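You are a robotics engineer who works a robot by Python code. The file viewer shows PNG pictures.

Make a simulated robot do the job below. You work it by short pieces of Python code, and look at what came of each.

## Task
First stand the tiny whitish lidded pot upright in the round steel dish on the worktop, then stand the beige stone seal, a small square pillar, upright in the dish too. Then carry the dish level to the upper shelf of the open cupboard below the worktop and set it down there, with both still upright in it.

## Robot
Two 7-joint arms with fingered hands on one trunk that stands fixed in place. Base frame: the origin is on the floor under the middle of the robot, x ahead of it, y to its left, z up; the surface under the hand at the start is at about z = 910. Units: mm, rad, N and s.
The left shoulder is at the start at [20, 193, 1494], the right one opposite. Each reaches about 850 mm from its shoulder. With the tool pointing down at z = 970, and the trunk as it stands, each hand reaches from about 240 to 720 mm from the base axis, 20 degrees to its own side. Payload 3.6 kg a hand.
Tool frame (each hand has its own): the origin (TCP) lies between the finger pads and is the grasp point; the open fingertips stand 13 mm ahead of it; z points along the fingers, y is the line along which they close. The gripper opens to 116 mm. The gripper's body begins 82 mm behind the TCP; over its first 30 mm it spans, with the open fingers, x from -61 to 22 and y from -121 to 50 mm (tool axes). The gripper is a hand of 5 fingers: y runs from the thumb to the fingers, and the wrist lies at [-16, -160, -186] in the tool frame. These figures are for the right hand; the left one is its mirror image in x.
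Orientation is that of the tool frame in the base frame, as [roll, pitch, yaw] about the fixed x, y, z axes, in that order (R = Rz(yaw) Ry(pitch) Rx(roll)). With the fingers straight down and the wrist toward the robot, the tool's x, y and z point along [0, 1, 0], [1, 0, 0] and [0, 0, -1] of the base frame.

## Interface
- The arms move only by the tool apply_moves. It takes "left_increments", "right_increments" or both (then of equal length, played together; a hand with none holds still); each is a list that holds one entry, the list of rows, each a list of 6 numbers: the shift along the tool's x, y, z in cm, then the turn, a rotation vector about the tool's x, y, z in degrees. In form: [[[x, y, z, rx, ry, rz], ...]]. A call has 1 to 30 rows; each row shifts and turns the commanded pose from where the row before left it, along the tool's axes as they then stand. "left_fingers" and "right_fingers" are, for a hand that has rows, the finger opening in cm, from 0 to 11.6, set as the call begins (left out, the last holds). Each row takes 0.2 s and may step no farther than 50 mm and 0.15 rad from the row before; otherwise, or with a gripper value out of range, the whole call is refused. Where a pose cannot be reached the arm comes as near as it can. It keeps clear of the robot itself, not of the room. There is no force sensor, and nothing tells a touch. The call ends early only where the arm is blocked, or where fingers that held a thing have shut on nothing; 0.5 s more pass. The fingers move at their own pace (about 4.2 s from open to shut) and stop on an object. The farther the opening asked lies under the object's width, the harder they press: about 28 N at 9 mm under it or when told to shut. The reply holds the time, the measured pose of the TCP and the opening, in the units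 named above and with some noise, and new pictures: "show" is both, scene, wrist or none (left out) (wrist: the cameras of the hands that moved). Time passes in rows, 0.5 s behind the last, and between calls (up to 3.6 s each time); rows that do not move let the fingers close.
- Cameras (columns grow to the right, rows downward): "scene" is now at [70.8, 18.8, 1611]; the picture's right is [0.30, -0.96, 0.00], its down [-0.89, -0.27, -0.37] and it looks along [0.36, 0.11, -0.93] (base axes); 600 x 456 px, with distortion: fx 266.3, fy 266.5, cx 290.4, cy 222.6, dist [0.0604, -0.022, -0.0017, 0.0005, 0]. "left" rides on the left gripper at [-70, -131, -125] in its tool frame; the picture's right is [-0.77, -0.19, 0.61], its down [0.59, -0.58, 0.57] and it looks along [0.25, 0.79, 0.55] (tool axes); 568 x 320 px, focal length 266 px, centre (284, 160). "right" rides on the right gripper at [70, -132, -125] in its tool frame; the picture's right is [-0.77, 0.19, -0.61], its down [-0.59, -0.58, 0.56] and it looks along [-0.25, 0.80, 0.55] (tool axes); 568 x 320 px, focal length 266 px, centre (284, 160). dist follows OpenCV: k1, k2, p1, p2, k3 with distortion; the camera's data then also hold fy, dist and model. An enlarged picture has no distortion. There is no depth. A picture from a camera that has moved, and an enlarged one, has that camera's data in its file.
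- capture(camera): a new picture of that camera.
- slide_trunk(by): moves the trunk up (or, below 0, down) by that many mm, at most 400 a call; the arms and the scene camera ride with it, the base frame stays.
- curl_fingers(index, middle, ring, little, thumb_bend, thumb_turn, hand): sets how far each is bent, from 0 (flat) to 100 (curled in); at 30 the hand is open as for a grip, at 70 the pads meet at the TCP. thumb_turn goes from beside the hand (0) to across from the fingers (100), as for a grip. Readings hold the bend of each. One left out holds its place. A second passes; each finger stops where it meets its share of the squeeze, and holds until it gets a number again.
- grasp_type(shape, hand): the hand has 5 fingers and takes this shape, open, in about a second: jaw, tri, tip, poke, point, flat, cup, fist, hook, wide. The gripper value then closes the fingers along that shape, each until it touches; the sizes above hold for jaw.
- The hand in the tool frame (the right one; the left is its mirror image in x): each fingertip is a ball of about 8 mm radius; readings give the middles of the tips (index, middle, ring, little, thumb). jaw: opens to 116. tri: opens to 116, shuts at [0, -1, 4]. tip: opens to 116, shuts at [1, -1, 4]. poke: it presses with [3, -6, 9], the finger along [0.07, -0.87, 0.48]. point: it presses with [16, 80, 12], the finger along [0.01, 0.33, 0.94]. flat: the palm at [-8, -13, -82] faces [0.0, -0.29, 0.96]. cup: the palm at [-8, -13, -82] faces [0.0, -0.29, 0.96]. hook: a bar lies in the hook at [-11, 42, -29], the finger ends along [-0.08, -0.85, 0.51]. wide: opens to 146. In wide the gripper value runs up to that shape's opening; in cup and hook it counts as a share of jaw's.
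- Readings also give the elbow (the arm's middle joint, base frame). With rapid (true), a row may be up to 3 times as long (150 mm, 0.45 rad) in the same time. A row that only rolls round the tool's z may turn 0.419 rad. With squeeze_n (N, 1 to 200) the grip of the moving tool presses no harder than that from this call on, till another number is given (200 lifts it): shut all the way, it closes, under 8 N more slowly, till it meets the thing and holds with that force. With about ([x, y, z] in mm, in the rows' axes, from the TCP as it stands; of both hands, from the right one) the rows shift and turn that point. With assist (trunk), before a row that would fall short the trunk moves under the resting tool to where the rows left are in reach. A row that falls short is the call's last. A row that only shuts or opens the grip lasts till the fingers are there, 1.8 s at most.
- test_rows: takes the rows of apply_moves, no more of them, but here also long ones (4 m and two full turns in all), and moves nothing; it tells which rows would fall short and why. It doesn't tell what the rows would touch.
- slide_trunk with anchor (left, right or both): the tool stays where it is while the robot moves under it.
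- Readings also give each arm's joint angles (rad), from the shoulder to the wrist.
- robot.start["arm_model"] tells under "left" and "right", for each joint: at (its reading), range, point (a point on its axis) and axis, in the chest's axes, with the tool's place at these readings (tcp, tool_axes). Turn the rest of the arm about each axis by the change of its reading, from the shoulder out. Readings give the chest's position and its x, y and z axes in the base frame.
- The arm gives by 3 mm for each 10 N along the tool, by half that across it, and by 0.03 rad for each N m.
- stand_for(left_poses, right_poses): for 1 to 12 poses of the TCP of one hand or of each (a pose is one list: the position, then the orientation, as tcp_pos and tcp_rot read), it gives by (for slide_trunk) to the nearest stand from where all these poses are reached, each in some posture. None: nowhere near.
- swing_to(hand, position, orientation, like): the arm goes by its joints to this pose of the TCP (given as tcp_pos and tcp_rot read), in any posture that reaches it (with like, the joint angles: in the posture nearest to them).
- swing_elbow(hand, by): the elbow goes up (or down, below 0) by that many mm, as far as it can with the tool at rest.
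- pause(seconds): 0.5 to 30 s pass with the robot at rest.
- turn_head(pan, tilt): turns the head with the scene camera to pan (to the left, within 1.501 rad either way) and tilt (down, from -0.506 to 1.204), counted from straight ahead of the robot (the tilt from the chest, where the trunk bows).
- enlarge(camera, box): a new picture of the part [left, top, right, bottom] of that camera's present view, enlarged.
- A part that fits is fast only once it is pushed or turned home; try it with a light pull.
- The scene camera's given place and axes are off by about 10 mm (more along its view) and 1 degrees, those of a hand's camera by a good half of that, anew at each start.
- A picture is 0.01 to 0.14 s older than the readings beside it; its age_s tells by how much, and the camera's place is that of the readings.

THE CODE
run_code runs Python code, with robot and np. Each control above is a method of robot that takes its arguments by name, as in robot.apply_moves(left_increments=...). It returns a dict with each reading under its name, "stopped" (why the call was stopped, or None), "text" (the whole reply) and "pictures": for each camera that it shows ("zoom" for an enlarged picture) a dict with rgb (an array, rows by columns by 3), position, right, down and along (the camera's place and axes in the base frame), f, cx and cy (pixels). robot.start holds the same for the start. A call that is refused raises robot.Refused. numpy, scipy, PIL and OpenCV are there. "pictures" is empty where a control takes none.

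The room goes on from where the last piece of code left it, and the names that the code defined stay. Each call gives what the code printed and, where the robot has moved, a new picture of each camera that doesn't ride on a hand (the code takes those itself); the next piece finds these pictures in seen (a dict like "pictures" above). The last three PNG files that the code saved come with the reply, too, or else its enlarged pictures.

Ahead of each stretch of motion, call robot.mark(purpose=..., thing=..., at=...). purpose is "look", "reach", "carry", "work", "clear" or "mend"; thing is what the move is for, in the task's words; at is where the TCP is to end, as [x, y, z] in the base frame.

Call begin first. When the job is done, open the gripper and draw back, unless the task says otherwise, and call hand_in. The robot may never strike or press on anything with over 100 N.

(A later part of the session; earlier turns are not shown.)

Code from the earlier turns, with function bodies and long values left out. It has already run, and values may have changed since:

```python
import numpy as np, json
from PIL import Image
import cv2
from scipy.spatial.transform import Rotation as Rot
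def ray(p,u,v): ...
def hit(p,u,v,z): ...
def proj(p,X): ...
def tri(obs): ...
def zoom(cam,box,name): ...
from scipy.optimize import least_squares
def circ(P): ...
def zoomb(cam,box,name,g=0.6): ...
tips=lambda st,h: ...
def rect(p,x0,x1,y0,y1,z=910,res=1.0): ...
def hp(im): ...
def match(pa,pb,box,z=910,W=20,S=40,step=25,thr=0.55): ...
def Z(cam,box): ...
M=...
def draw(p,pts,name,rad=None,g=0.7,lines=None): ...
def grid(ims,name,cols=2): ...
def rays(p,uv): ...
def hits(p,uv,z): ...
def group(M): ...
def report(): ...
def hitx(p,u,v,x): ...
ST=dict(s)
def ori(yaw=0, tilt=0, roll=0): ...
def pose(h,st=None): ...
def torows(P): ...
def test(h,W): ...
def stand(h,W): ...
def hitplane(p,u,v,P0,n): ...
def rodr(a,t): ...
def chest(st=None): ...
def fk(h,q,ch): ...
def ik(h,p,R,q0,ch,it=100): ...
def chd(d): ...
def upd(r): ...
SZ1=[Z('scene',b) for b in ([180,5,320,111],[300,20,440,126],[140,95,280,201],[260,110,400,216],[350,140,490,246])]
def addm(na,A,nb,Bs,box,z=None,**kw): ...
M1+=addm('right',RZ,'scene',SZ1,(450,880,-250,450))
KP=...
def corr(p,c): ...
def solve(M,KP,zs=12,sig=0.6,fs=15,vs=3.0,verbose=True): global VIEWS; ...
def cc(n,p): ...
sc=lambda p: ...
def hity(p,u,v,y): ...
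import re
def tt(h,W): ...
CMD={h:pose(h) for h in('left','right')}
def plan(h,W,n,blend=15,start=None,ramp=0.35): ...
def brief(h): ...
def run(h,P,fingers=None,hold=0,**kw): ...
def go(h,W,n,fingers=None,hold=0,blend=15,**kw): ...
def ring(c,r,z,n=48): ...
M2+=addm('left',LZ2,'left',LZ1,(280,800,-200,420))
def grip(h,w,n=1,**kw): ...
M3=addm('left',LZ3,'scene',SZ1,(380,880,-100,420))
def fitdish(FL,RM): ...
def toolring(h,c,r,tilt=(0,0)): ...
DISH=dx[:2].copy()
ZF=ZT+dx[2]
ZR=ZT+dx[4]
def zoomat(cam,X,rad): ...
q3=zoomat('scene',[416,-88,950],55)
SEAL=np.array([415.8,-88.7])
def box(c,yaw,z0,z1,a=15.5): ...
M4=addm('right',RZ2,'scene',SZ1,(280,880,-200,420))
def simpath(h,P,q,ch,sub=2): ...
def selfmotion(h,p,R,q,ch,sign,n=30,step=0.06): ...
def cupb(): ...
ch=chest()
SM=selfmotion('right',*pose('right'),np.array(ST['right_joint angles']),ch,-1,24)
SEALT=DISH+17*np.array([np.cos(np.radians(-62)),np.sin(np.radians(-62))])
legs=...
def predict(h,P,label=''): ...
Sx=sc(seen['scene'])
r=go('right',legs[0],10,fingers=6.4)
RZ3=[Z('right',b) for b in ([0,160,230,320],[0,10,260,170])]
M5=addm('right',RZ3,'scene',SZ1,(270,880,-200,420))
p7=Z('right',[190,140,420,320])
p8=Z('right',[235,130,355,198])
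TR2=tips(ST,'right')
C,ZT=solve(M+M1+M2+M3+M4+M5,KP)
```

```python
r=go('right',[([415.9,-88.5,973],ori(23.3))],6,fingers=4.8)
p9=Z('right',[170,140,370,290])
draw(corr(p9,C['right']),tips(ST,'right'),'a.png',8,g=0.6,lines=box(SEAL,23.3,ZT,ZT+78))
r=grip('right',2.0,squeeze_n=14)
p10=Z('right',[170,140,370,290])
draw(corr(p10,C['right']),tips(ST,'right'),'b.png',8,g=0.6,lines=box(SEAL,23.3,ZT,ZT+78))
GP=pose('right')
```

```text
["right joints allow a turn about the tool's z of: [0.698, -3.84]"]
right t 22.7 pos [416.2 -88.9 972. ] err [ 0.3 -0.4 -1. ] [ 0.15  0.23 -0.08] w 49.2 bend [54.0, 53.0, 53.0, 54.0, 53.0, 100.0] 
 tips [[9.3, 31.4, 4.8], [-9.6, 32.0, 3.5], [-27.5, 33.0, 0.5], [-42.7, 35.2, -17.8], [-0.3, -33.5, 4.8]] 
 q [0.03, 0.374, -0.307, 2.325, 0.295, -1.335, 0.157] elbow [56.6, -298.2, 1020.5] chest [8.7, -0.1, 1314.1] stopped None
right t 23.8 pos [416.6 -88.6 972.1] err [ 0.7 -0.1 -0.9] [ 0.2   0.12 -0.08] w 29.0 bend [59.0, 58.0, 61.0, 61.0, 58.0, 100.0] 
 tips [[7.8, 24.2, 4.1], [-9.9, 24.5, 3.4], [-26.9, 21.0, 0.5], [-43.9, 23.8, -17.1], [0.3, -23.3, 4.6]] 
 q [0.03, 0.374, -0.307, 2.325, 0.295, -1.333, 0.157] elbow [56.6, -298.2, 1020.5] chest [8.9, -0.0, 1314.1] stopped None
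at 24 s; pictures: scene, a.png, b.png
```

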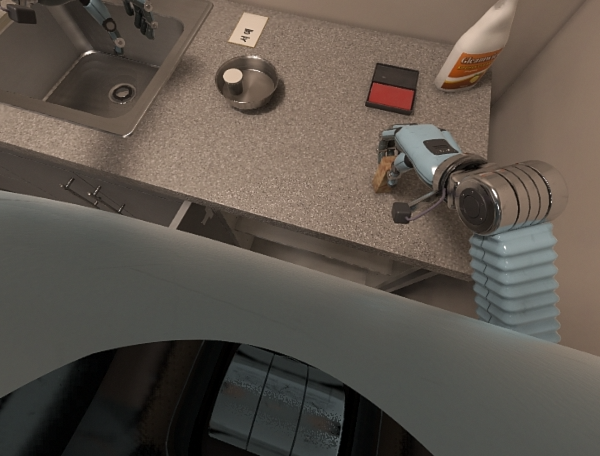

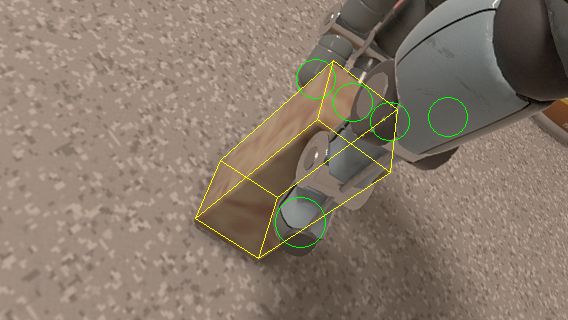

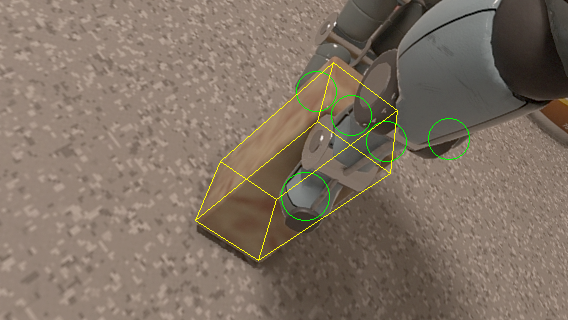

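```python
SEALT=np.array([590.6,256.5])
W=[([428,-72,1028],ori(24)),([SEALT[0]-2,SEALT[1]-3,1030],ori(36)),([*SEALT,990],ori(36))]
P=plan('right',W,17,blend=12);Q=predict('right',P)
robot.mark(purpose='carry',thing='beige stone seal',at=[591,257,985])
r=run('right',P)
def inhand(h,G,L):
    p,R=pose(h);return [p+R.apply(G[1].inv().apply(l-G[0])) for l in L]
SB=box(SEAL,23.3,ZT,ZT+78)
p11=Z('right',[120,120,420,300]);q1=zoomat('left',[*DISH,950],75);q2=zoomat('scene',[*DISH,950],80)
LL=inhand('right',GP,SB)+[ring(DISH,74.3,ZR),ring(DISH,62.7,ZF)]
draw(corr(p11,C['right']),[],'a.png',g=0.6,lines=LL);draw(corr(q1,C['left']),[],'b.png',g=0.6,lines=LL);draw(sc(q2),[],'c.png',g=0.6,lines=LL)
```

```text
elbow min [  59. -298. 1020.] max [ 275.  -59. 1151.] end [ 272.  -59. 1149.] [ 0.99 -0.25 -0.5   0.93  0.17 -0.94  0.27] err 0.0
t: 25.5
left_tcp_pos: [528.6, 487.2, 1029.6]
left_tcp_rot: [3.137, 0.004, 1.154]
left_grip_width: 55.6
left_shape: jaw
left_bend: [51.0, 51.0, 51.0, 52.0, 50.0, 100.0]
left_fingertips: [[-9.0, 34.8, 4.5], [10.6, 34.5, 4.8], [27.3, 36.3, 0.2], [43.9, 38.4, -17.5], [0.0, -36.2, 4.7]]
left_joint angles: [0.283, 1.089, 0.103, 1.222, 1.574, -1.091, -0.792]
left_elbow: [121.7, 467.2, 1185.4]
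right_tcp_pos: [474.8, 22.0, 1029.4]
right_tcp_rot: [-3.139, 0.004, 2.055]
right_grip_width: 17.0
right_shape: jaw
right_bend: [63.0, 63.0, 63.0, 63.0, 65.0, 100.0]
right_fingertips: [[8.1, 17.3, 4.0], [-8.6, 18.0, 4.2], [-27.0, 19.2, -0.4], [-44.4, 20.9, -17.0], [-0.4, -17.0, 3.7]]
right_joint angles: [0.431, 0.225, -0.475, 2.133, 0.234, -1.517, 0.293]
right_elbow: [181.4, -236.2, 1041.4]
right joints allow a turn about the tool's z of: [1.047, -2.094]
trunk travel left (down, up): [-507.0, 255.0]
chest position: [9.7, -0.9, 1315.4]
chest axes: [[0.9996, 0.0004, -0.0283], [-0.0004, 1.0, -0.0008], [0.0283, 0.0009, 0.9996]]
head pan, tilt: [0.3, 1.187]
stopped in row 7 (right hand): the held thing left the tool; the commanded pose is now the measured one
["right joints allow a turn about the tool's z of: [1.047, -2.094]", 'stopped in row 7 (right hand): the held thing left the tool; the commanded pose is now the measured one']
right t 25.5 pos [ 474.8   22.  1029.4] err [0. 0. 0.] [0. 0. 0.] w 17.0 bend [63.0, 63.0, 63.0, 63.0, 65.0, 100.0] 
 tips [[8.1, 17.3, 4.0], [-8.6, 18.0, 4.2], [-27.0, 19.2, -0.4], [-44.4, 20.9, -17.0], [-0.4, -17.0, 3.7]] 
 q [0.431, 0.225, -0.475, 2.133, 0.234, -1.517, 0.293] elbow [181.4, -236.2, 1041.4] chest [9.7, -0.9, 1315.4] stopped stopped in row 7 (right hand): the held thing left the tool; the commanded pose is now the measured one
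at 26 s; pictures: scene, a.png, b.png, c.png
```

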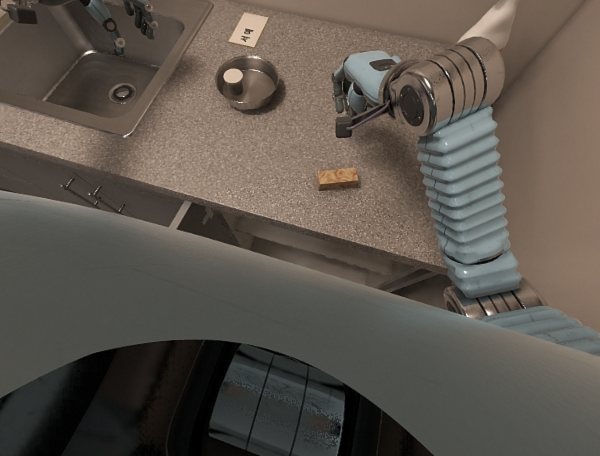

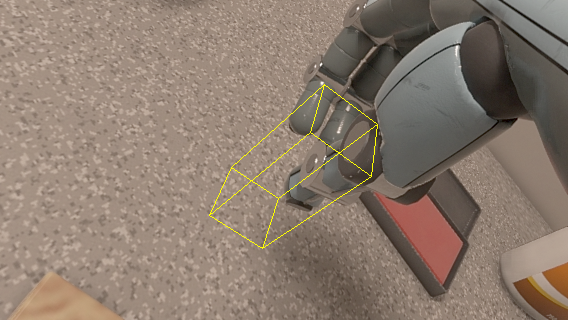

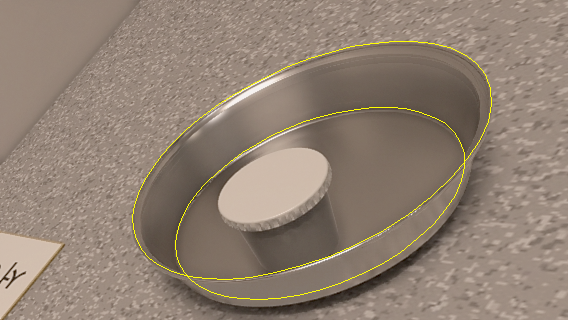

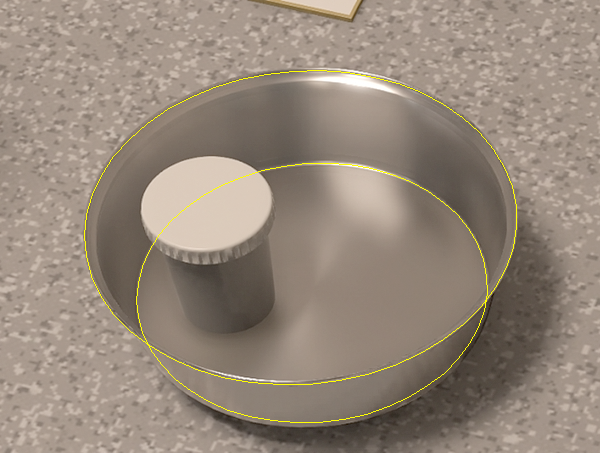

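```python
g1=Z('scene',[305,155,371,205]);g2=Z('right',[0,200,213,320])
draw(g1,[],'a.png',g=0.75);draw(g2,[],'b.png',g=0.75)
L5=robot.capture(camera='left')['pictures']['left'];draw(L5,[],'c.png',g=0.75)
print([np.round(p_[0]).tolist() for p_ in P[:9]])
```

```text
[[416.0, -88.0, 973.0], [416.0, -88.0, 974.0], [417.0, -86.0, 980.0], [421.0, -82.0, 994.0], [427.0, -73.0, 1018.0], [441.0, -45.0, 1028.0], [459.0, -9.0, 1028.0], [477.0, 27.0, 1029.0], [495.0, 64.0, 1029.0]]
at 26 s; pictures: a.png, b.png, c.png
```

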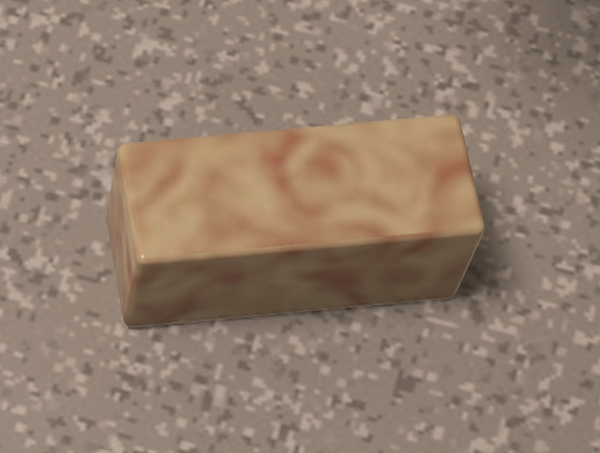

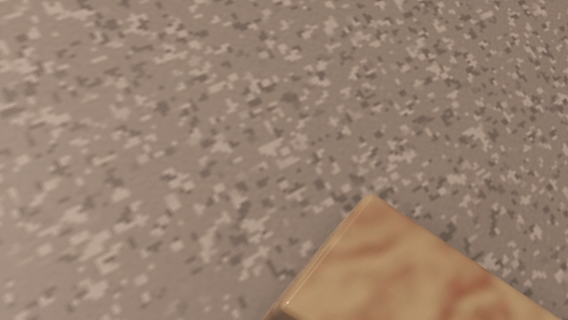

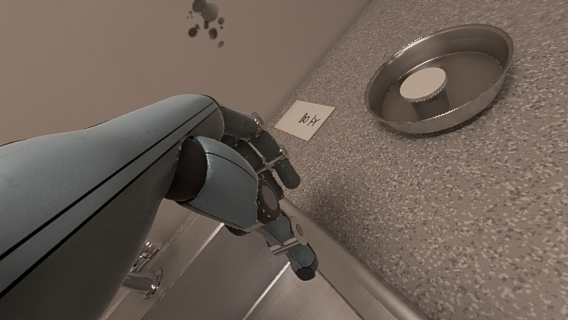

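```python
tc=[(117,145),(140,263),(486,231),(459,114)]
T=np.array([hit(sc(g1),*t,ZT+31) for t in tc]);print(np.round(T,1),T.mean(0))
print(np.round([hit(sc(g1),*t,ZT) for t in [(125,328),(457,296),(106,215)]],1))
def face(p,quad,w,h,g=0.6):
    H=cv2.getPerspectiveTransform(np.float32(quad),np.float32([[0,0],[w,0],[w,h],[0,h]]))
    im=cv2.warpPerspective(p['rgb'],H,(w,h)).astype(float);m=im.mean((0,1));im=np.clip((im/m-1)*2.2+1,0,3)*[170,130,90]
    return np.clip(im,0,255).astype(np.uint8)
A=[face(q3,[(321,206),(454,191),(337,357),(220,369)],124,312), # old near face, top up
   face(g1,[(125,328),(140,263),(486,231),(457,296)],124,312), # new near face, left end up
   face(q3,[(287,89),(321,206),(220,369),(191,266)],124,312),
   face(g1,[(140,263),(117,145),(459,114),(486,231)],124,312),
   np.vstack([face(q3,[(287,89),(418,76),(454,191),(321,206)],124,124),np.zeros((64,124,3),np.uint8),face(g1,[(106,215),(117,145),(140,263),(125,328)],124,124)])]
Image.fromarray(np.hstack([np.pad(a,((0,0),(4,4),(0,0))) for a in A])).save('a.png')
```

```text
[[395.   46.8 944.1]
 [366.7  34.  944.1]
 [397.5 -38.2 944.1]
 [426.2 -26.1 944.1]] [396.35388696   4.12335077 944.08034451]
[[367.2  34.4 913.1]
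 [398.6 -38.4 913.1]
 [395.6  46.6 913.1]]
at 26 s; pictures: a.png
```

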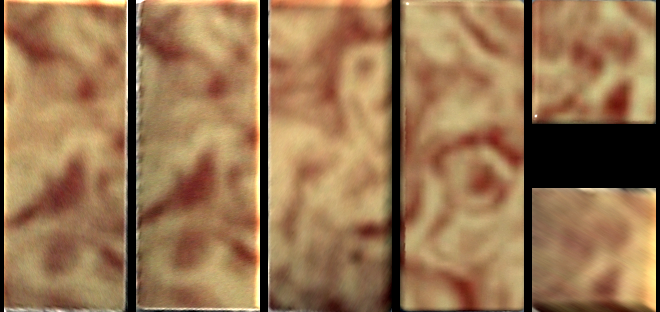

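```python
SC=np.array([396.6,4.1,ZT+15.6]);YS=23.1
av=np.array([-np.sin(np.radians(YS)),np.cos(np.radians(YS)),0])
RG=ori(YS,0,-35)
contact=SC+av*14+[0,0,1.0]
PG=contact-RG.apply([0,0,4.5]);print(PG)
# seal frame: z along its axis, origin at the middle of its base
RS=Rot.from_euler('z',YS,degrees=True)*Rot.from_euler('x',-90,degrees=True);PS=SC-av*39.5
print(RS.apply([0,0,1]),av)
relR=RG.inv()*RS;relP=RG.inv().apply(PS-PG)
def tcp_for(base,yaw):
    R=Rot.from_euler('z',yaw,degrees=True)*relR.inv();return np.array(base)-R.apply(relP),R
for yf in (10,20):
  legs=[[(PG+[3,3,45],RG)],[(PG,RG)],[(PG+[0,0,12],RG)],
      [(PG+[8,8,60],ori(YS,0,-28)),tcp_for([540,190,975],yf),tcp_for([*SEALT,975],yf),tcp_for([*SEALT,930],yf)]]
  q=np.array(ST['right_joint angles']);st=pose('right')
  for W in legs:
    P=plan('right',W,20,start=st);Q=simpath('right',P,q,ch);E=np.array([x[2][3] for x in Q]);q=Q[-1][0];st=P[-1]
    print('   ymin',round(E[:,1].min()),'zmin',round(E[:,2].min()),'end',np.round(E[-1]),'wrist',np.round(Q[-1][2][5]),np.round(q,2),'err',round(max(x[1] for x in Q),1))
  print(np.round(E[::2]).tolist())
  print(tt('right',sum(legs,[])),np.round(st[0],1))
```

```text
[390.0946214   19.35164668 933.36652871]
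[-0.39233712  0.9198215   0.        ] [-0.39233712  0.9198215   0.        ]
   ymin -236 zmin 1026 end [ 154. -215. 1026.] wrist [ 209.   46. 1140.] [ 0.38  0.18 -1.1   2.13 -0.57 -1.77  0.35] err 0.0
   ymin -229 zmin 1021 end [ 137. -229. 1021.] wrist [ 206.   43. 1095.] [ 0.33  0.22 -1.14  2.04 -0.6  -1.65  0.45] err 0.0
   ymin -229 zmin 1021 end [ 141. -226. 1022.] wrist [ 206.   43. 1107.] [ 0.34  0.22 -1.13  2.07 -0.59 -1.69  0.42] err 0.0
   ymin -226 zmin 1022 end [ 216.  -89. 1079.] wrist [ 462.   65. 1080.] [ 0.65 -0.24 -0.3   1.06  0.48 -0.55  0.61] err 0.0
[[141.0, -226.0, 1022.0], [145.0, -223.0, 1024.0], [156.0, -211.0, 1027.0], [156.0, -193.0, 1026.0], [155.0, -175.0, 1026.0], [156.0, -154.0, 1029.0], [162.0, -133.0, 1034.0], [198.0, -99.0, 1062.0], [216.0, -87.0, 1079.0], [216.0, -89.0, 1079.0]]
every row is in reach [591.4 251.9 986.1]
   ymin -236 zmin 1026 end [ 154. -215. 1026.] wrist [ 209.   46. 1140.] [ 0.38  0.18 -1.1   2.13 -0.57 -1.77  0.35] err 0.0
   ymin -229 zmin 1021 end [ 137. -229. 1021.] wrist [ 206.   43. 1095.] [ 0.33  0.22 -1.14  2.04 -0.6  -1.65  0.45] err 0.0
   ymin -229 zmin 1021 end [ 141. -226. 1022.] wrist [ 206.   43. 1107.] [ 0.34  0.22 -1.13  2.07 -0.59 -1.69  0.42] err 0.0
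   ymin -226 zmin 1022 end [ 243.  -92. 1099.] wrist [ 497.   45. 1080.] [ 0.76 -0.21 -0.21  0.91  0.85 -0.64  0.19] err 0.0
[[141.0, -226.0, 1022.0], [145.0, -223.0, 1024.0], [157.0, -211.0, 1027.0], [160.0, -195.0, 1028.0], [165.0, -178.0, 1030.0], [173.0, -160.0, 1035.0], [186.0, -141.0, 1044.0], [224.0, -108.0, 1077.0], [243.0, -93.0, 1098.0], [243.0, -92.0, 1099.0]]
every row is in reach [592.2 252.1 986.1]
at 26 s; pictures: scene
```

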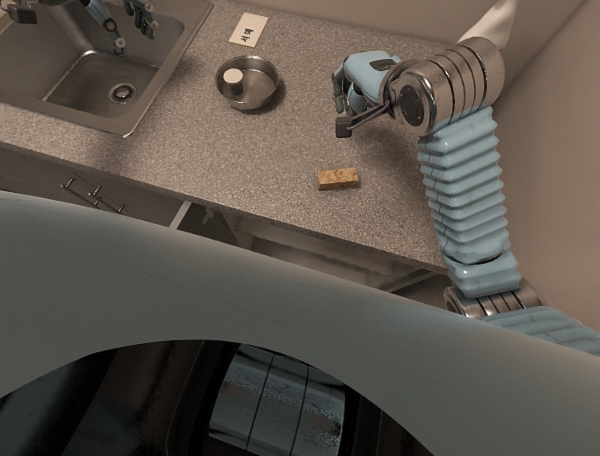

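```python
robot.mark(purpose='mend',thing='beige stone seal',at=[390,19,933])
r=upd(robot.grasp_type(shape='tri',hand='right'));brief('right')
r=go('right',[(PG+[0,0,32],RG)],10,fingers=5.6,squeeze_n=200)
def sbox(P0,R0_,a=15.6,H=79):
    return [P0+R0_.apply(l) for l in box([0,0],0,0,H,a)]
SB=sbox(PS,RS)
p7=Z('right',[170,140,400,320]);q2=zoomat('scene',SC+[0,10,20],65)
draw(corr(p7,C['right']),tips(ST,'right'),'a.png',8,g=0.6,lines=SB);draw(sc(q2),tips(ST,'right'),'b.png',8,g=0.6,lines=SB)
```

```text
right t 26.4 pos [ 472.9   20.1 1028.1] err [-1.9 -1.9 -1.3] [ 0.15 -0.05  0.  ] w 105.4 bend [31.0, 32.0, 93.0, 92.0, 36.0, 98.0] 
 tips [[9.3, 64.8, 4.6], [-8.2, 61.8, 4.5], [-26.1, -26.2, -46.8], [-38.2, -27.2, -53.1], [-0.3, -65.5, 4.0]] 
 q [0.429, 0.225, -0.475, 2.133, 0.234, -1.515, 0.293] elbow [182.0, -238.1, 1040.5] chest [9.1, 0.4, 1314.6] stopped None
["right joints allow a turn about the tool's z of: [0.524, -2.793]"]
right t 29.3 pos [389.6  17.6 966.3] err [-0.5 -1.8  0.9] [ 0.07  0.26 -0.09] w 57.2 bend [51.0, 51.0, 95.0, 96.0, 50.0, 100.0] 
 tips [[8.7, 36.5, 4.8], [-9.1, 35.6, 4.1], [-25.8, -27.3, -51.0], [-37.5, -28.8, -60.5], [-0.5, -36.8, 4.8]] 
 q [0.335, 0.192, -1.1, 2.126, -0.595, -1.728, 0.351] elbow [138.1, -222.5, 1019.9] chest [9.0, 0.2, 1314.6] stopped None
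at 29 s; pictures: scene, a.png, b.png
```

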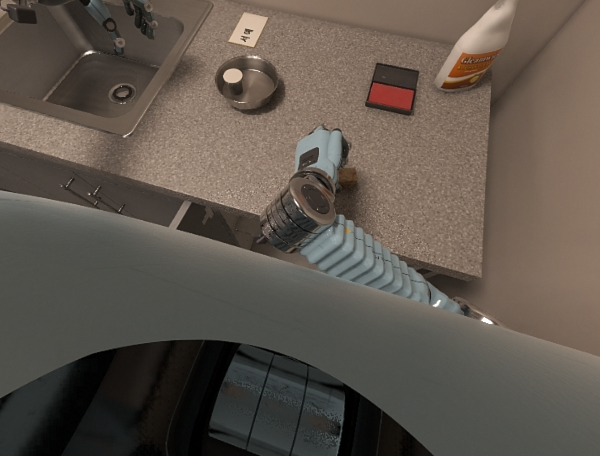

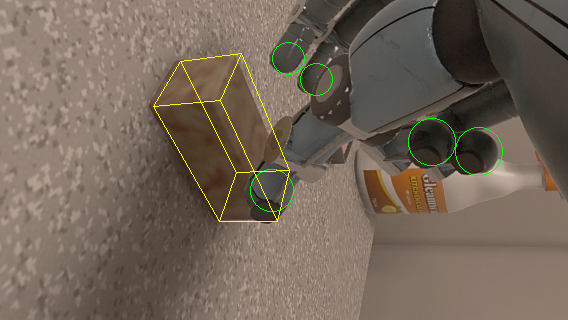

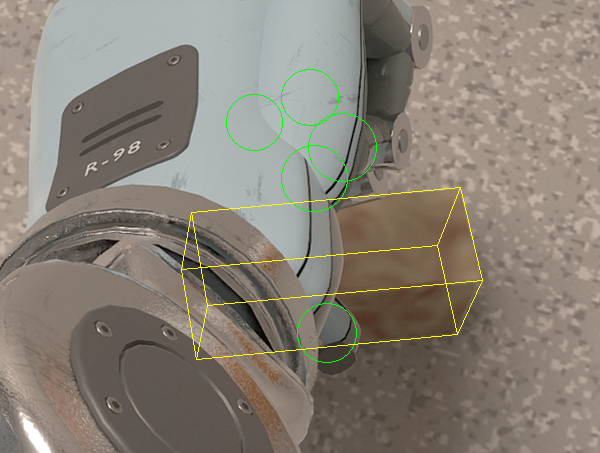

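```python
r=go('right',[(PG+[0.3,1,-0.3],RG)],6,fingers=4.6)
p7=Z('right',[200,140,380,260])
draw(corr(p7,C['right']),tips(ST,'right'),'a.png',8,g=0.6,lines=SB)
print(np.round(RS.inv().apply(tips(ST,'right')-PS),1))
```

```text
["right joints allow a turn about the tool's z of: [0.524, -2.618]"]
right t 31.0 pos [388.3  20.8 934.7] err [-2.1  0.4  1.6] [0.1  0.33 0.16] w 46.6 bend [54.0, 54.0, 95.0, 96.0, 54.0, 100.0] 
 tips [[9.4, 30.3, 5.2], [-8.8, 30.3, 4.0], [-24.9, -25.2, -51.5], [-36.9, -28.2, -60.1], [0.5, -32.2, 4.8]] 
 q [0.312, 0.215, -1.129, 2.046, -0.609, -1.648, 0.429] elbow [134.7, -223.6, 1020.0] chest [9.0, 0.4, 1314.5] stopped None
[[ 29.2   3.8  63. ]
 [ 29.3  -7.6  48.7]
 [-26.  -62.6  67. ]
 [-29.  -76.6  62. ]
 [-33.3  -1.9  55.7]]
at 31 s; pictures: scene, a.png
```

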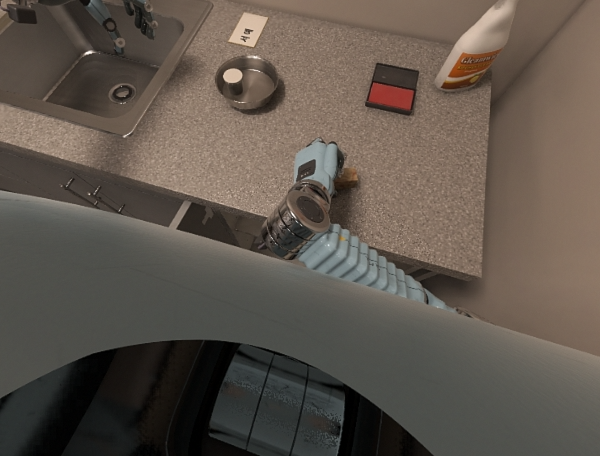

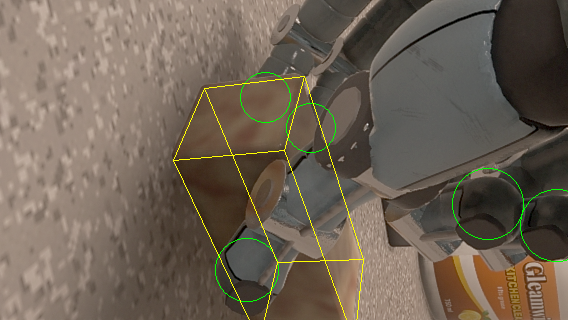

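```python
r=go('right',[(CMD['right'][0]+[1.5,0.3,-1.0],RG)],2,fingers=0.0,hold=5)
pa=Z('right',[200,140,400,290]);GP=pose('right')
draw(corr(pa,C['right']),tips(ST,'right'),'a.png',8,g=0.6,lines=SB)
print(np.round(RS.inv().apply(tips(ST,'right')-PS),1))
robot.mark(purpose='carry',thing='beige stone seal',at=[592,252,983])
r=go('right',[(CMD['right'][0]+[0,0,12],RG)],4)
pb=Z('right',[200,140,400,290])
draw(corr(pb,C['right']),tips(ST,'right'),'b.png',8,g=0.6,lines=inhand('right',GP,SB))
```

```text
["right joints allow a turn about the tool's z of: [0.524, -2.618]"]
right t 33.1 pos [389.3  20.  934.9] err [-2.6 -0.7  2.8] [0.36 0.02 0.09] w 29.3 bend [58.0, 58.0, 100.0, 100.0, 60.0, 100.0] 
 tips [[8.6, 25.3, 4.8], [-9.4, 25.2, 5.3], [-26.0, -25.8, -65.2], [-38.2, -27.2, -71.5], [-1.0, -19.7, 3.3]] 
 q [0.312, 0.215, -1.129, 2.046, -0.609, -1.644, 0.431] elbow [134.7, -223.6, 1020.0] chest [8.6, 0.3, 1314.5] stopped None
[[ 24.8   2.6  61.4]
 [ 24.7  -7.3  46.3]
 [-26.4 -74.6  72.6]
 [-27.9 -86.7  66.2]
 [-20.2  -4.   54.3]]
["right joints allow a turn about the tool's z of: [0.524, -2.618]"]
right t 34.3 pos [389.9  20.6 944.5] err [-2.  -0.1  0.4] [0.26 0.24 0.09] w 29.3 bend [58.0, 58.0, 100.0, 100.0, 60.0, 100.0] 
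 tips [[8.6, 25.3, 4.8], [-9.4, 25.2, 5.3], [-26.0, -25.8, -65.2], [-38.2, -27.2, -71.5], [0.0, -19.3, 3.4]] 
 q [0.321, 0.204, -1.115, 2.07, -0.599, -1.674, 0.401] elbow [135.4, -223.6, 1017.2] chest [9.2, 0.3, 1314.5] stopped None
at 34 s; pictures: scene, a.png, b.png
```

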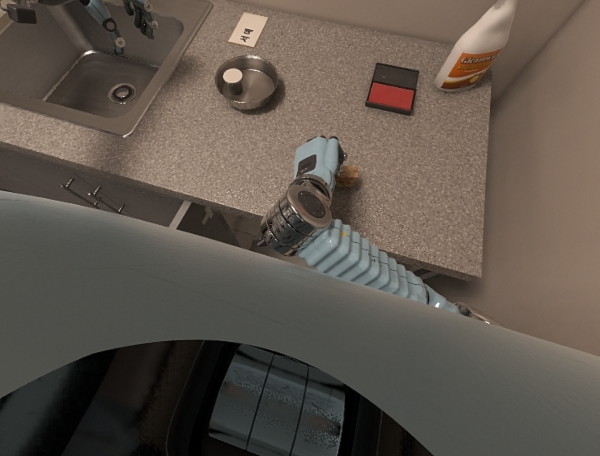

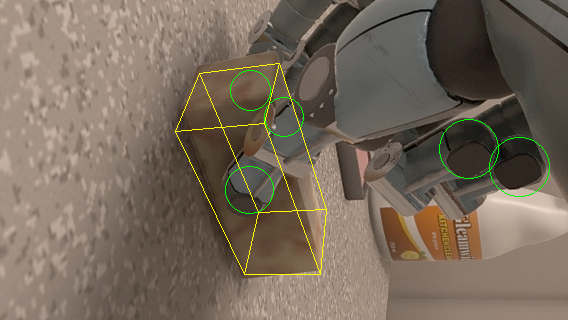

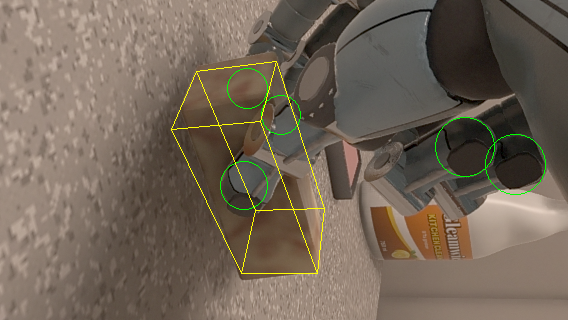

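```python
def up(p,box,k=3,g=0.55):
    im=(255*(p['rgb']/255.)**g).astype(np.uint8)[box[1]:box[3],box[0]:box[2]]
    return Image.fromarray(cv2.resize(im,None,fx=k,fy=k,interpolation=cv2.INTER_CUBIC))
grid([up(pa,(150,40,350,300)),up(pb,(150,40,350,300))],'a.png')
```

```text
at 34 s; pictures: a.png
```

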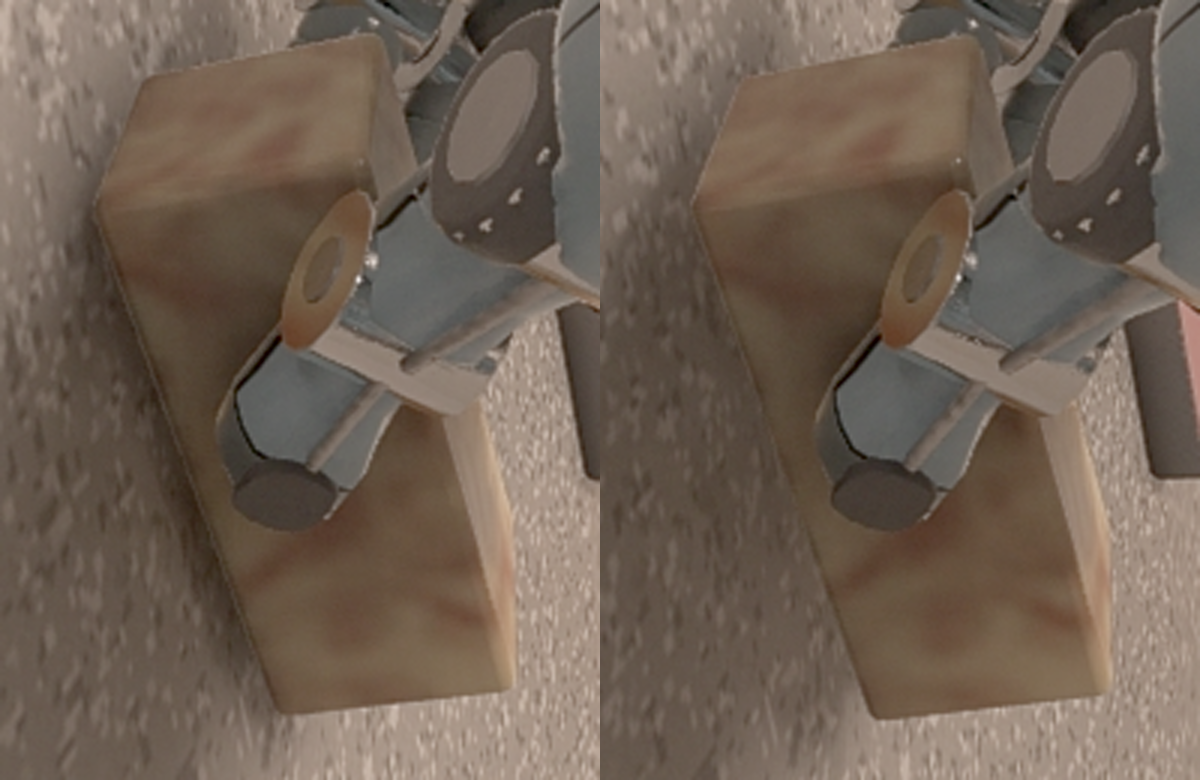

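```python
a_=15.6
CO=[((197.3,65.3),(a_,a_,79)),((276.7,51),(a_,-a_,79)),((271,96.7),(-a_,-a_,79)),((180.7,110),(-a_,a_,79)),((240.7,280.3),(-a_,a_,0)),((321,270.7),(-a_,-a_,0)),((320.3,216.7),(a_,-a_,0))]
def fitseal(p,CO,relP,relR):
    pp,R=pose('right');q=corr(p,C['right']);ft=np.array(ST['right_fingertips'])
    def f(x):
        Rr=Rot.from_rotvec(x[3:])*relR;X=pp+R.apply(x[:3]+Rr.apply([c[1] for c in CO]))
        t=Rr.inv().apply(ft[[0,1,4]]-x[:3])[:,0]
        return np.r_[(proj(q,X)-[c[0] for c in CO]).ravel(),(t[0]-t[1])/1.5]
    R_=least_squares(f,np.r_[relP,0,0,0]);print(np.round(R_.fun,1),np.round(R_.x[:3]-relP,1),np.round(np.degrees(relR.inv().apply(R_.x[3:])),1))
    Rr=Rot.from_rotvec(R_.x[3:])*relR;print(np.round(Rr.inv().apply(ft-R_.x[:3]),1).tolist())
    return R_.x[:3],Rr
relP,relR=fitseal(pb,CO,GP[1].inv().apply(PS-GP[0]),GP[1].inv()*RS)
W=[(CMD['right'][0]+[8,8,48],ori(YS,0,-28)),tcp_for([540,190,972],18),tcp_for([*SEALT,972],18),tcp_for([*SEALT,934],18)]
P=plan('right',W,22,blend=12);Q=predict('right',P)
for p_,R_ in P:
    B=np.vstack(sbox(p_+R_.apply(relP),R_*relR));print(np.round(p_),'low',round(B[:,2].min()),'dist dish',round(np.linalg.norm(B[:,:2]-DISH,axis=1).min()),'cam z',round((p_+R_.apply([70,-132,-125]))[2]))
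print(np.abs(np.array(torows(P))).max(0),np.linalg.norm(np.array(torows(P))[:,3:],axis=1).max())
```

```text
[ 0.5  1.   0.5  0.7  0.1 -1.6 -0.5  0.4  0.3  0.2 -0.6  1.7 -0.2 -2.4 -0.5] [ 1.5 -4.5 -1.5] [0.9 7.9 7.3]
[[21.2, 0.7, 62.7], [21.9, -9.4, 47.8], [-40.6, -69.0, 67.4], [-42.7, -81.0, 60.9], [-22.5, 0.3, 50.3]]
 elbow min [ 137. -223. 1020.] max [ 215. -106. 1070.] end [ 215. -109. 1070.] [ 0.62 -0.16 -0.44  1.08  0.55 -0.38  0.58] err 0.0
[392.  21. 944.] low 921 dist dish 283 cam z 1006
[392.  21. 945.] low 921 dist dish 283 cam z 1007
[392.  21. 948.] low 924 dist dish 282 cam z 1011
[394.  23. 955.] low 931 dist dish 281 cam z 1021
[396.  25. 969.] low 942 dist dish 277 cam z 1039
[400.  29. 987.] low 957 dist dish 271 cam z 1065
[411.  41. 995.] low 959 dist dish 255 cam z 1083
[424.  56. 998.] low 957 dist dish 234 cam z 1097
[ 438.   72. 1002.] low 954 dist dish 212 cam z 1110
[ 452.   88. 1005.] low 953 dist dish 191 cam z 1121
[ 466.  104. 1009.] low 953 dist dish 169 cam z 1130
[ 480.  119. 1012.] low 954 dist dish 148 cam z 1137
[ 494.  135. 1016.] low 957 dist dish 128 cam z 1140
[ 508.  151. 1020.] low 960 dist dish 108 cam z 1142
[ 522.  167. 1023.] low 965 dist dish 89 cam z 1140
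[ 537.  184. 1026.] low 971 dist dish 68 cam z 1137
[ 558.  211. 1027.] low 972 dist dish 36 cam z 1136
[ 576.  234. 1027.] low 972 dist dish 11 cam z 1136
[ 587.  249. 1017.] low 962 dist dish 15 cam z 1126
[ 588.  250. 1001.] low 947 dist dish 13 cam z 1111
[588. 251. 993.] low 938 dist dish 13 cam z 1102
[588. 251. 989.] low 934 dist dish 13 cam z 1099
[588. 251. 989.] low 934 dist dish 13 cam z 1098
[1.20023352 2.48411836 1.94880896 1.18834841 8.29660485 1.15221028] 8.456013208568825
at 34 s; pictures: none, as the robot has not moved
```

```python
W=[(CMD['right'][0]+[8,8,48],ori(YS,0,-28)),tcp_for([535,183,973],20),tcp_for([*SEALT,973],20),tcp_for([*SEALT,936],20)]
P=plan('right',W,25,blend=12)
r=run('right',P)
def sealnow():
    p,R=pose('right');return p+R.apply(relP),R*relR
def look3():
    global p11,q1,q2
    p11=Z('right',[200,140,400,290]);q1=zoomat('left',[*DISH,960],65);q2=zoomat('scene',[*DISH,955],75)
    LL=sbox(*sealnow())
    draw(corr(p11,C['right']),[],'a.png',g=0.6,lines=LL);draw(corr(q1,C['left']),[],'b.png',g=0.6,lines=LL);draw(sc(q2),[],'c.png',g=0.6,lines=LL)
look3()
```

```text
["right joints allow a turn about the tool's z of: [0.524, -0.524]"]
right t 40.0 pos [588.  248.4 992.8] err [-0.3 -2.   1.9] [ 0.02  0.13 -0.  ] w 28.9 bend [58.0, 59.0, 100.0, 100.0, 60.0, 100.0] 
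 tips [[10.4, 24.8, 4.6], [-10.1, 23.6, 5.4], [-25.7, -25.0, -65.1], [-38.2, -27.2, -71.5], [0.0, -19.3, 3.4]] 
 q [0.731, 0.01, -0.719, 1.096, 0.487, -0.293, 0.998] elbow [248.1, -150.6, 1086.3] chest [9.3, 0.5, 1314.4] stopped None
at 40 s; pictures: scene, a.png, b.png, c.png
```

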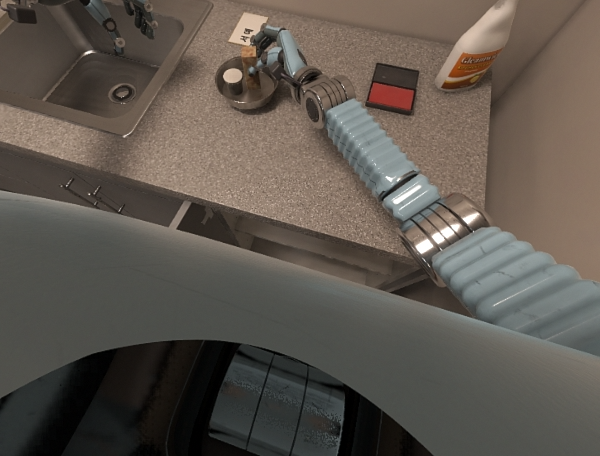

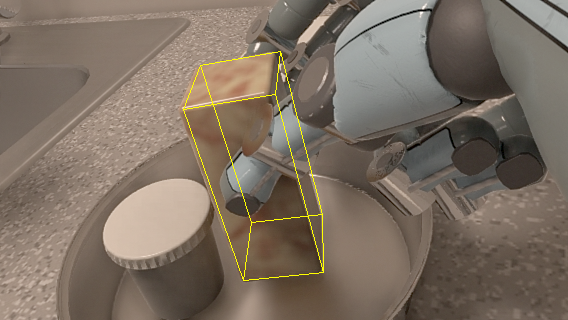

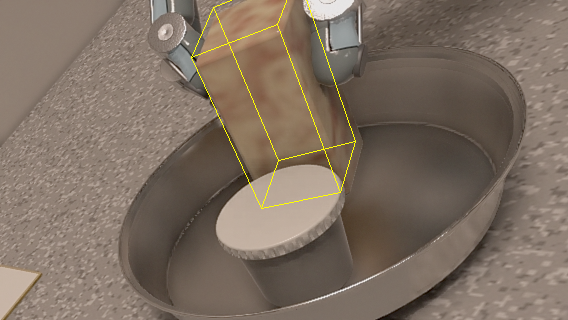

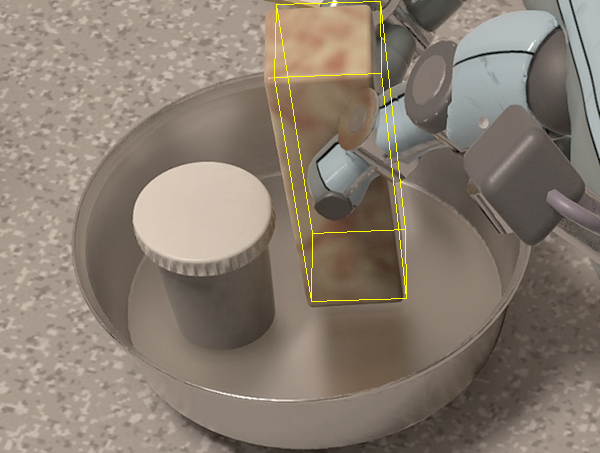

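```python
print('little',tri([(sc(q2),497,232),(corr(p11,C['right']),460,221)]))
for a,b in [((309,306),(245,281)),((403,302),(323,272)),((265,80),(182,109)),((371,77),(271,95))]: print(tri([(sc(q2),*a),(corr(p11,C['right']),*b)]))
print(tri([(sc(q2),309,306),(corr(q1,C['left']),360,150),(corr(p11,C['right']),245,281)]))
p0,R0_=CMD['right']
r=go('right',[(p0+[0,0.5,-12.5],R0_)],5)
look3()
```

```text
little (array([ 476.39397663,  159.8094084 , 1069.85571469]), [np.float64(3.2540536508540794), np.float64(3.254053650854206)])
(array([575.15012529, 267.76306513, 930.98261651]), [np.float64(0.029115725436842523), np.float64(0.029115725436844875)])
(array([588.51399079, 239.4413612 , 928.51533609]), [np.float64(0.09592920082054451), np.float64(0.09592920082067012)])
(array([ 573.88886428,  268.40733956, 1013.5227396 ]), [np.float64(0.8857106170815512), np.float64(0.8857106170815072)])
(array([ 583.52281292,  238.40439724, 1013.99342093]), [np.float64(0.8667079803061132), np.float64(0.866707980306208)])
(array([560.34329173, 256.64033019, 950.53543967]), [np.float64(4.005595972348537), np.float64(3.482765681296424), np.float64(1.7066939197393014)])
["right joints allow a turn about the tool's z of: [0.349, -0.524]"]
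right t 41.3 pos [586.4 251.1 980.6] err [-1.9  0.2  2.2] [ 0.09 -0.02 -0.12] w 28.9 bend [58.0, 59.0, 100.0, 100.0, 60.0, 100.0] 
 tips [[10.4, 24.8, 4.6], [-10.1, 23.6, 5.4], [-25.7, -25.0, -65.1], [-38.2, -27.2, -71.5], [0.0, -19.3, 3.4]] 
 q [0.738, 0.005, -0.74, 1.047, 0.508, -0.244, 0.99] elbow [250.8, -146.4, 1085.3] chest [9.2, 0.4, 1314.5] stopped None
at 41 s; pictures: scene, a.png, b.png, c.png
```

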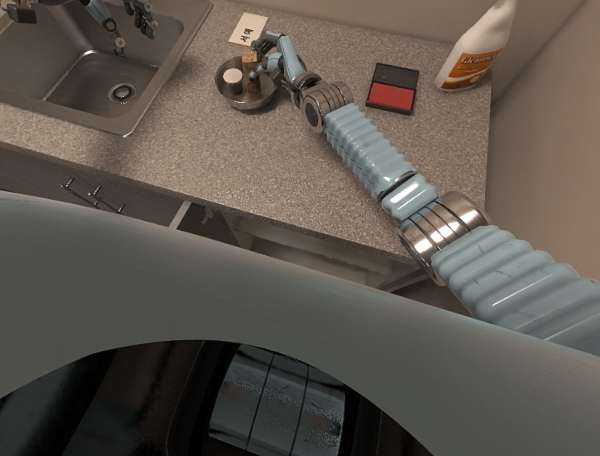

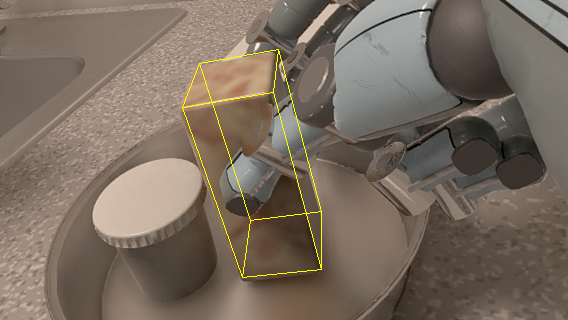

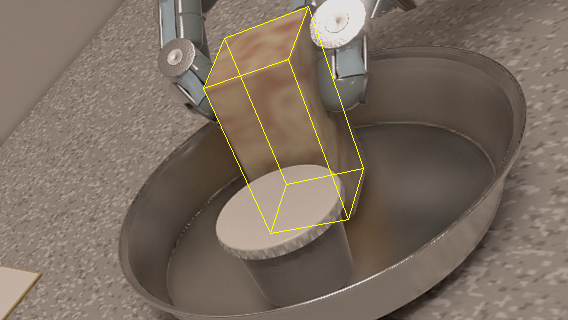

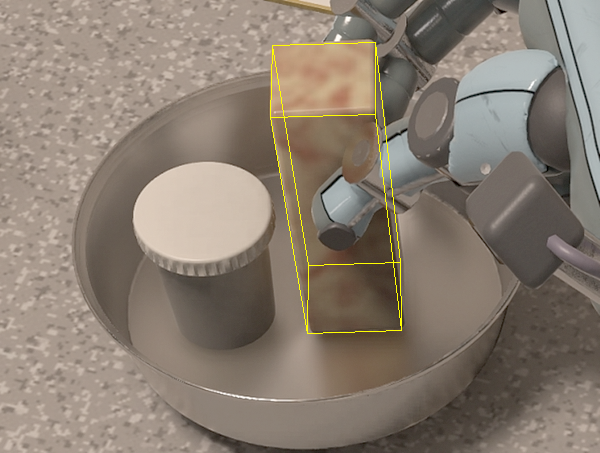

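```python
print(sealnow()[0])
robot.mark(purpose='clear',thing='beige stone seal',at=[560,20,1080])
r=grip('right',5.8)
look3()
```

```text
[588.71330732 257.25230828 925.66102556]
right t 42.8 pos [586.6 251.6 980.1] err [-1.7  0.7  1.7] [-0.03  0.11 -0.12] w 58.6 bend [50.0, 50.0, 95.0, 97.0, 50.0, 100.0] 
 tips [[10.0, 37.0, 4.0], [-9.8, 36.7, 5.2], [-26.4, -27.2, -53.0], [-36.8, -30.0, -61.2], [0.0, -38.3, 5.0]] 
 q [0.74, 0.003, -0.74, 1.042, 0.51, -0.244, 0.99] elbow [250.8, -146.4, 1085.3] chest [9.1, 0.4, 1314.4] stopped None
at 43 s; pictures: scene, a.png, b.png, c.png
```

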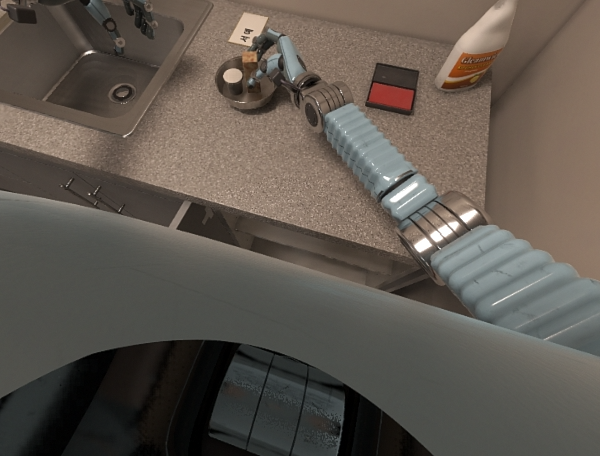

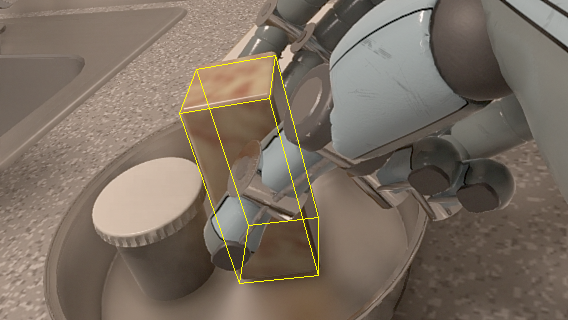

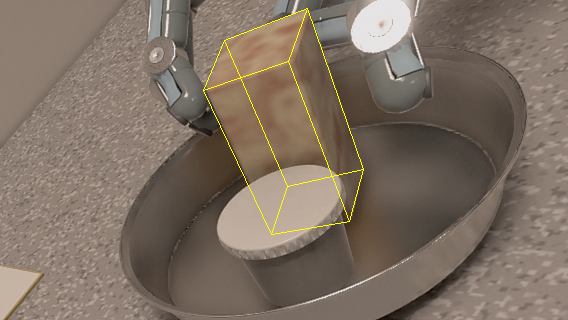

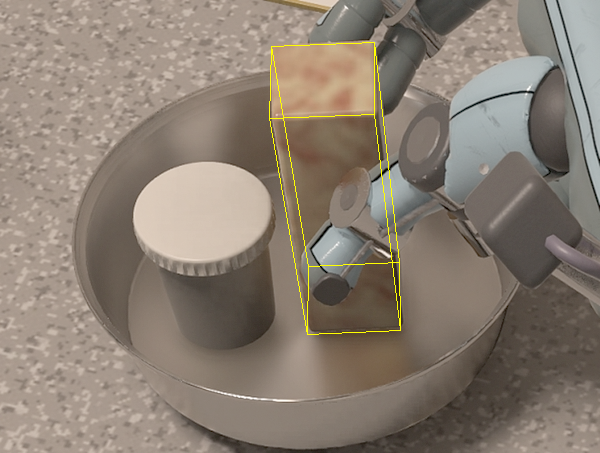

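```python
def short(t):
    m=re.search(r'row (\d+): ([^;]*); short by ([\d.]+) mm',t);return (int(m.group(1)),m.group(2)[-14:],float(m.group(3))) if m else None
for z in (900,800,700,620,580):
    out=[]
    for y in (60,130,170,210,250):
        o=short(tt('left',[([300,300,950],ori(-70)),([215,y,max(z,620)],ori(-90)),([170,y,z],ori(-90)),([0,y,z],ori(-90))]))
        out.append((y-55,o))
    print(z,out)
for z in (900,800,700,600):
    print('side',z,[short(tt('left',[([300,300,950],ori(-70)),([200,300,850],ori(-90)),([x,280,max(z,650)],ori(-90)),([x,230,z],ori(-90)),([x,55,z],ori(-90))])) for x in (0,50,100)])
```

```text
900 [(5, (4, "e robot's body", 73.0)), (75, None), (115, None), (155, None), (195, None)]
800 [(5, (4, "e robot's body", 120.0)), (75, (4, "e robot's body", 87.0)), (115, None), (155, None), (195, None)]
700 [(5, (4, "e robot's body", 122.0)), (75, (4, "e robot's body", 89.0)), (115, (4, "e robot's body", 10.0)), (155, None), (195, None)]
620 [(5, (4, "e robot's body", 162.0)), (75, (4, "e robot's body", 138.0)), (115, (4, "e robot's body", 102.0)), (155, (4, "e robot's body", 13.0)), (195, None)]
580 [(5, (4, "e robot's body", 163.0)), (75, (4, "e robot's body", 140.0)), (115, (4, "e robot's body", 104.0)), (155, (4, "e robot's body", 19.0)), (195, (3, 'm is stretched', 9.0))]
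side 900 [(5, "e robot's body", 74.0), (5, "e robot's body", 52.0), None]
side 800 [(5, "e robot's body", 112.0), (5, "e robot's body", 96.0), (5, "e robot's body", 57.0)]
side 700 [(5, "e robot's body", 116.0), (5, "e robot's body", 100.0), (5, "e robot's body", 62.0)]
side 600 [(5, "e robot's body", 156.0), (5, "e robot's body", 145.0), (5, "e robot's body", 118.0)]
at 43 s; pictures: scene
```

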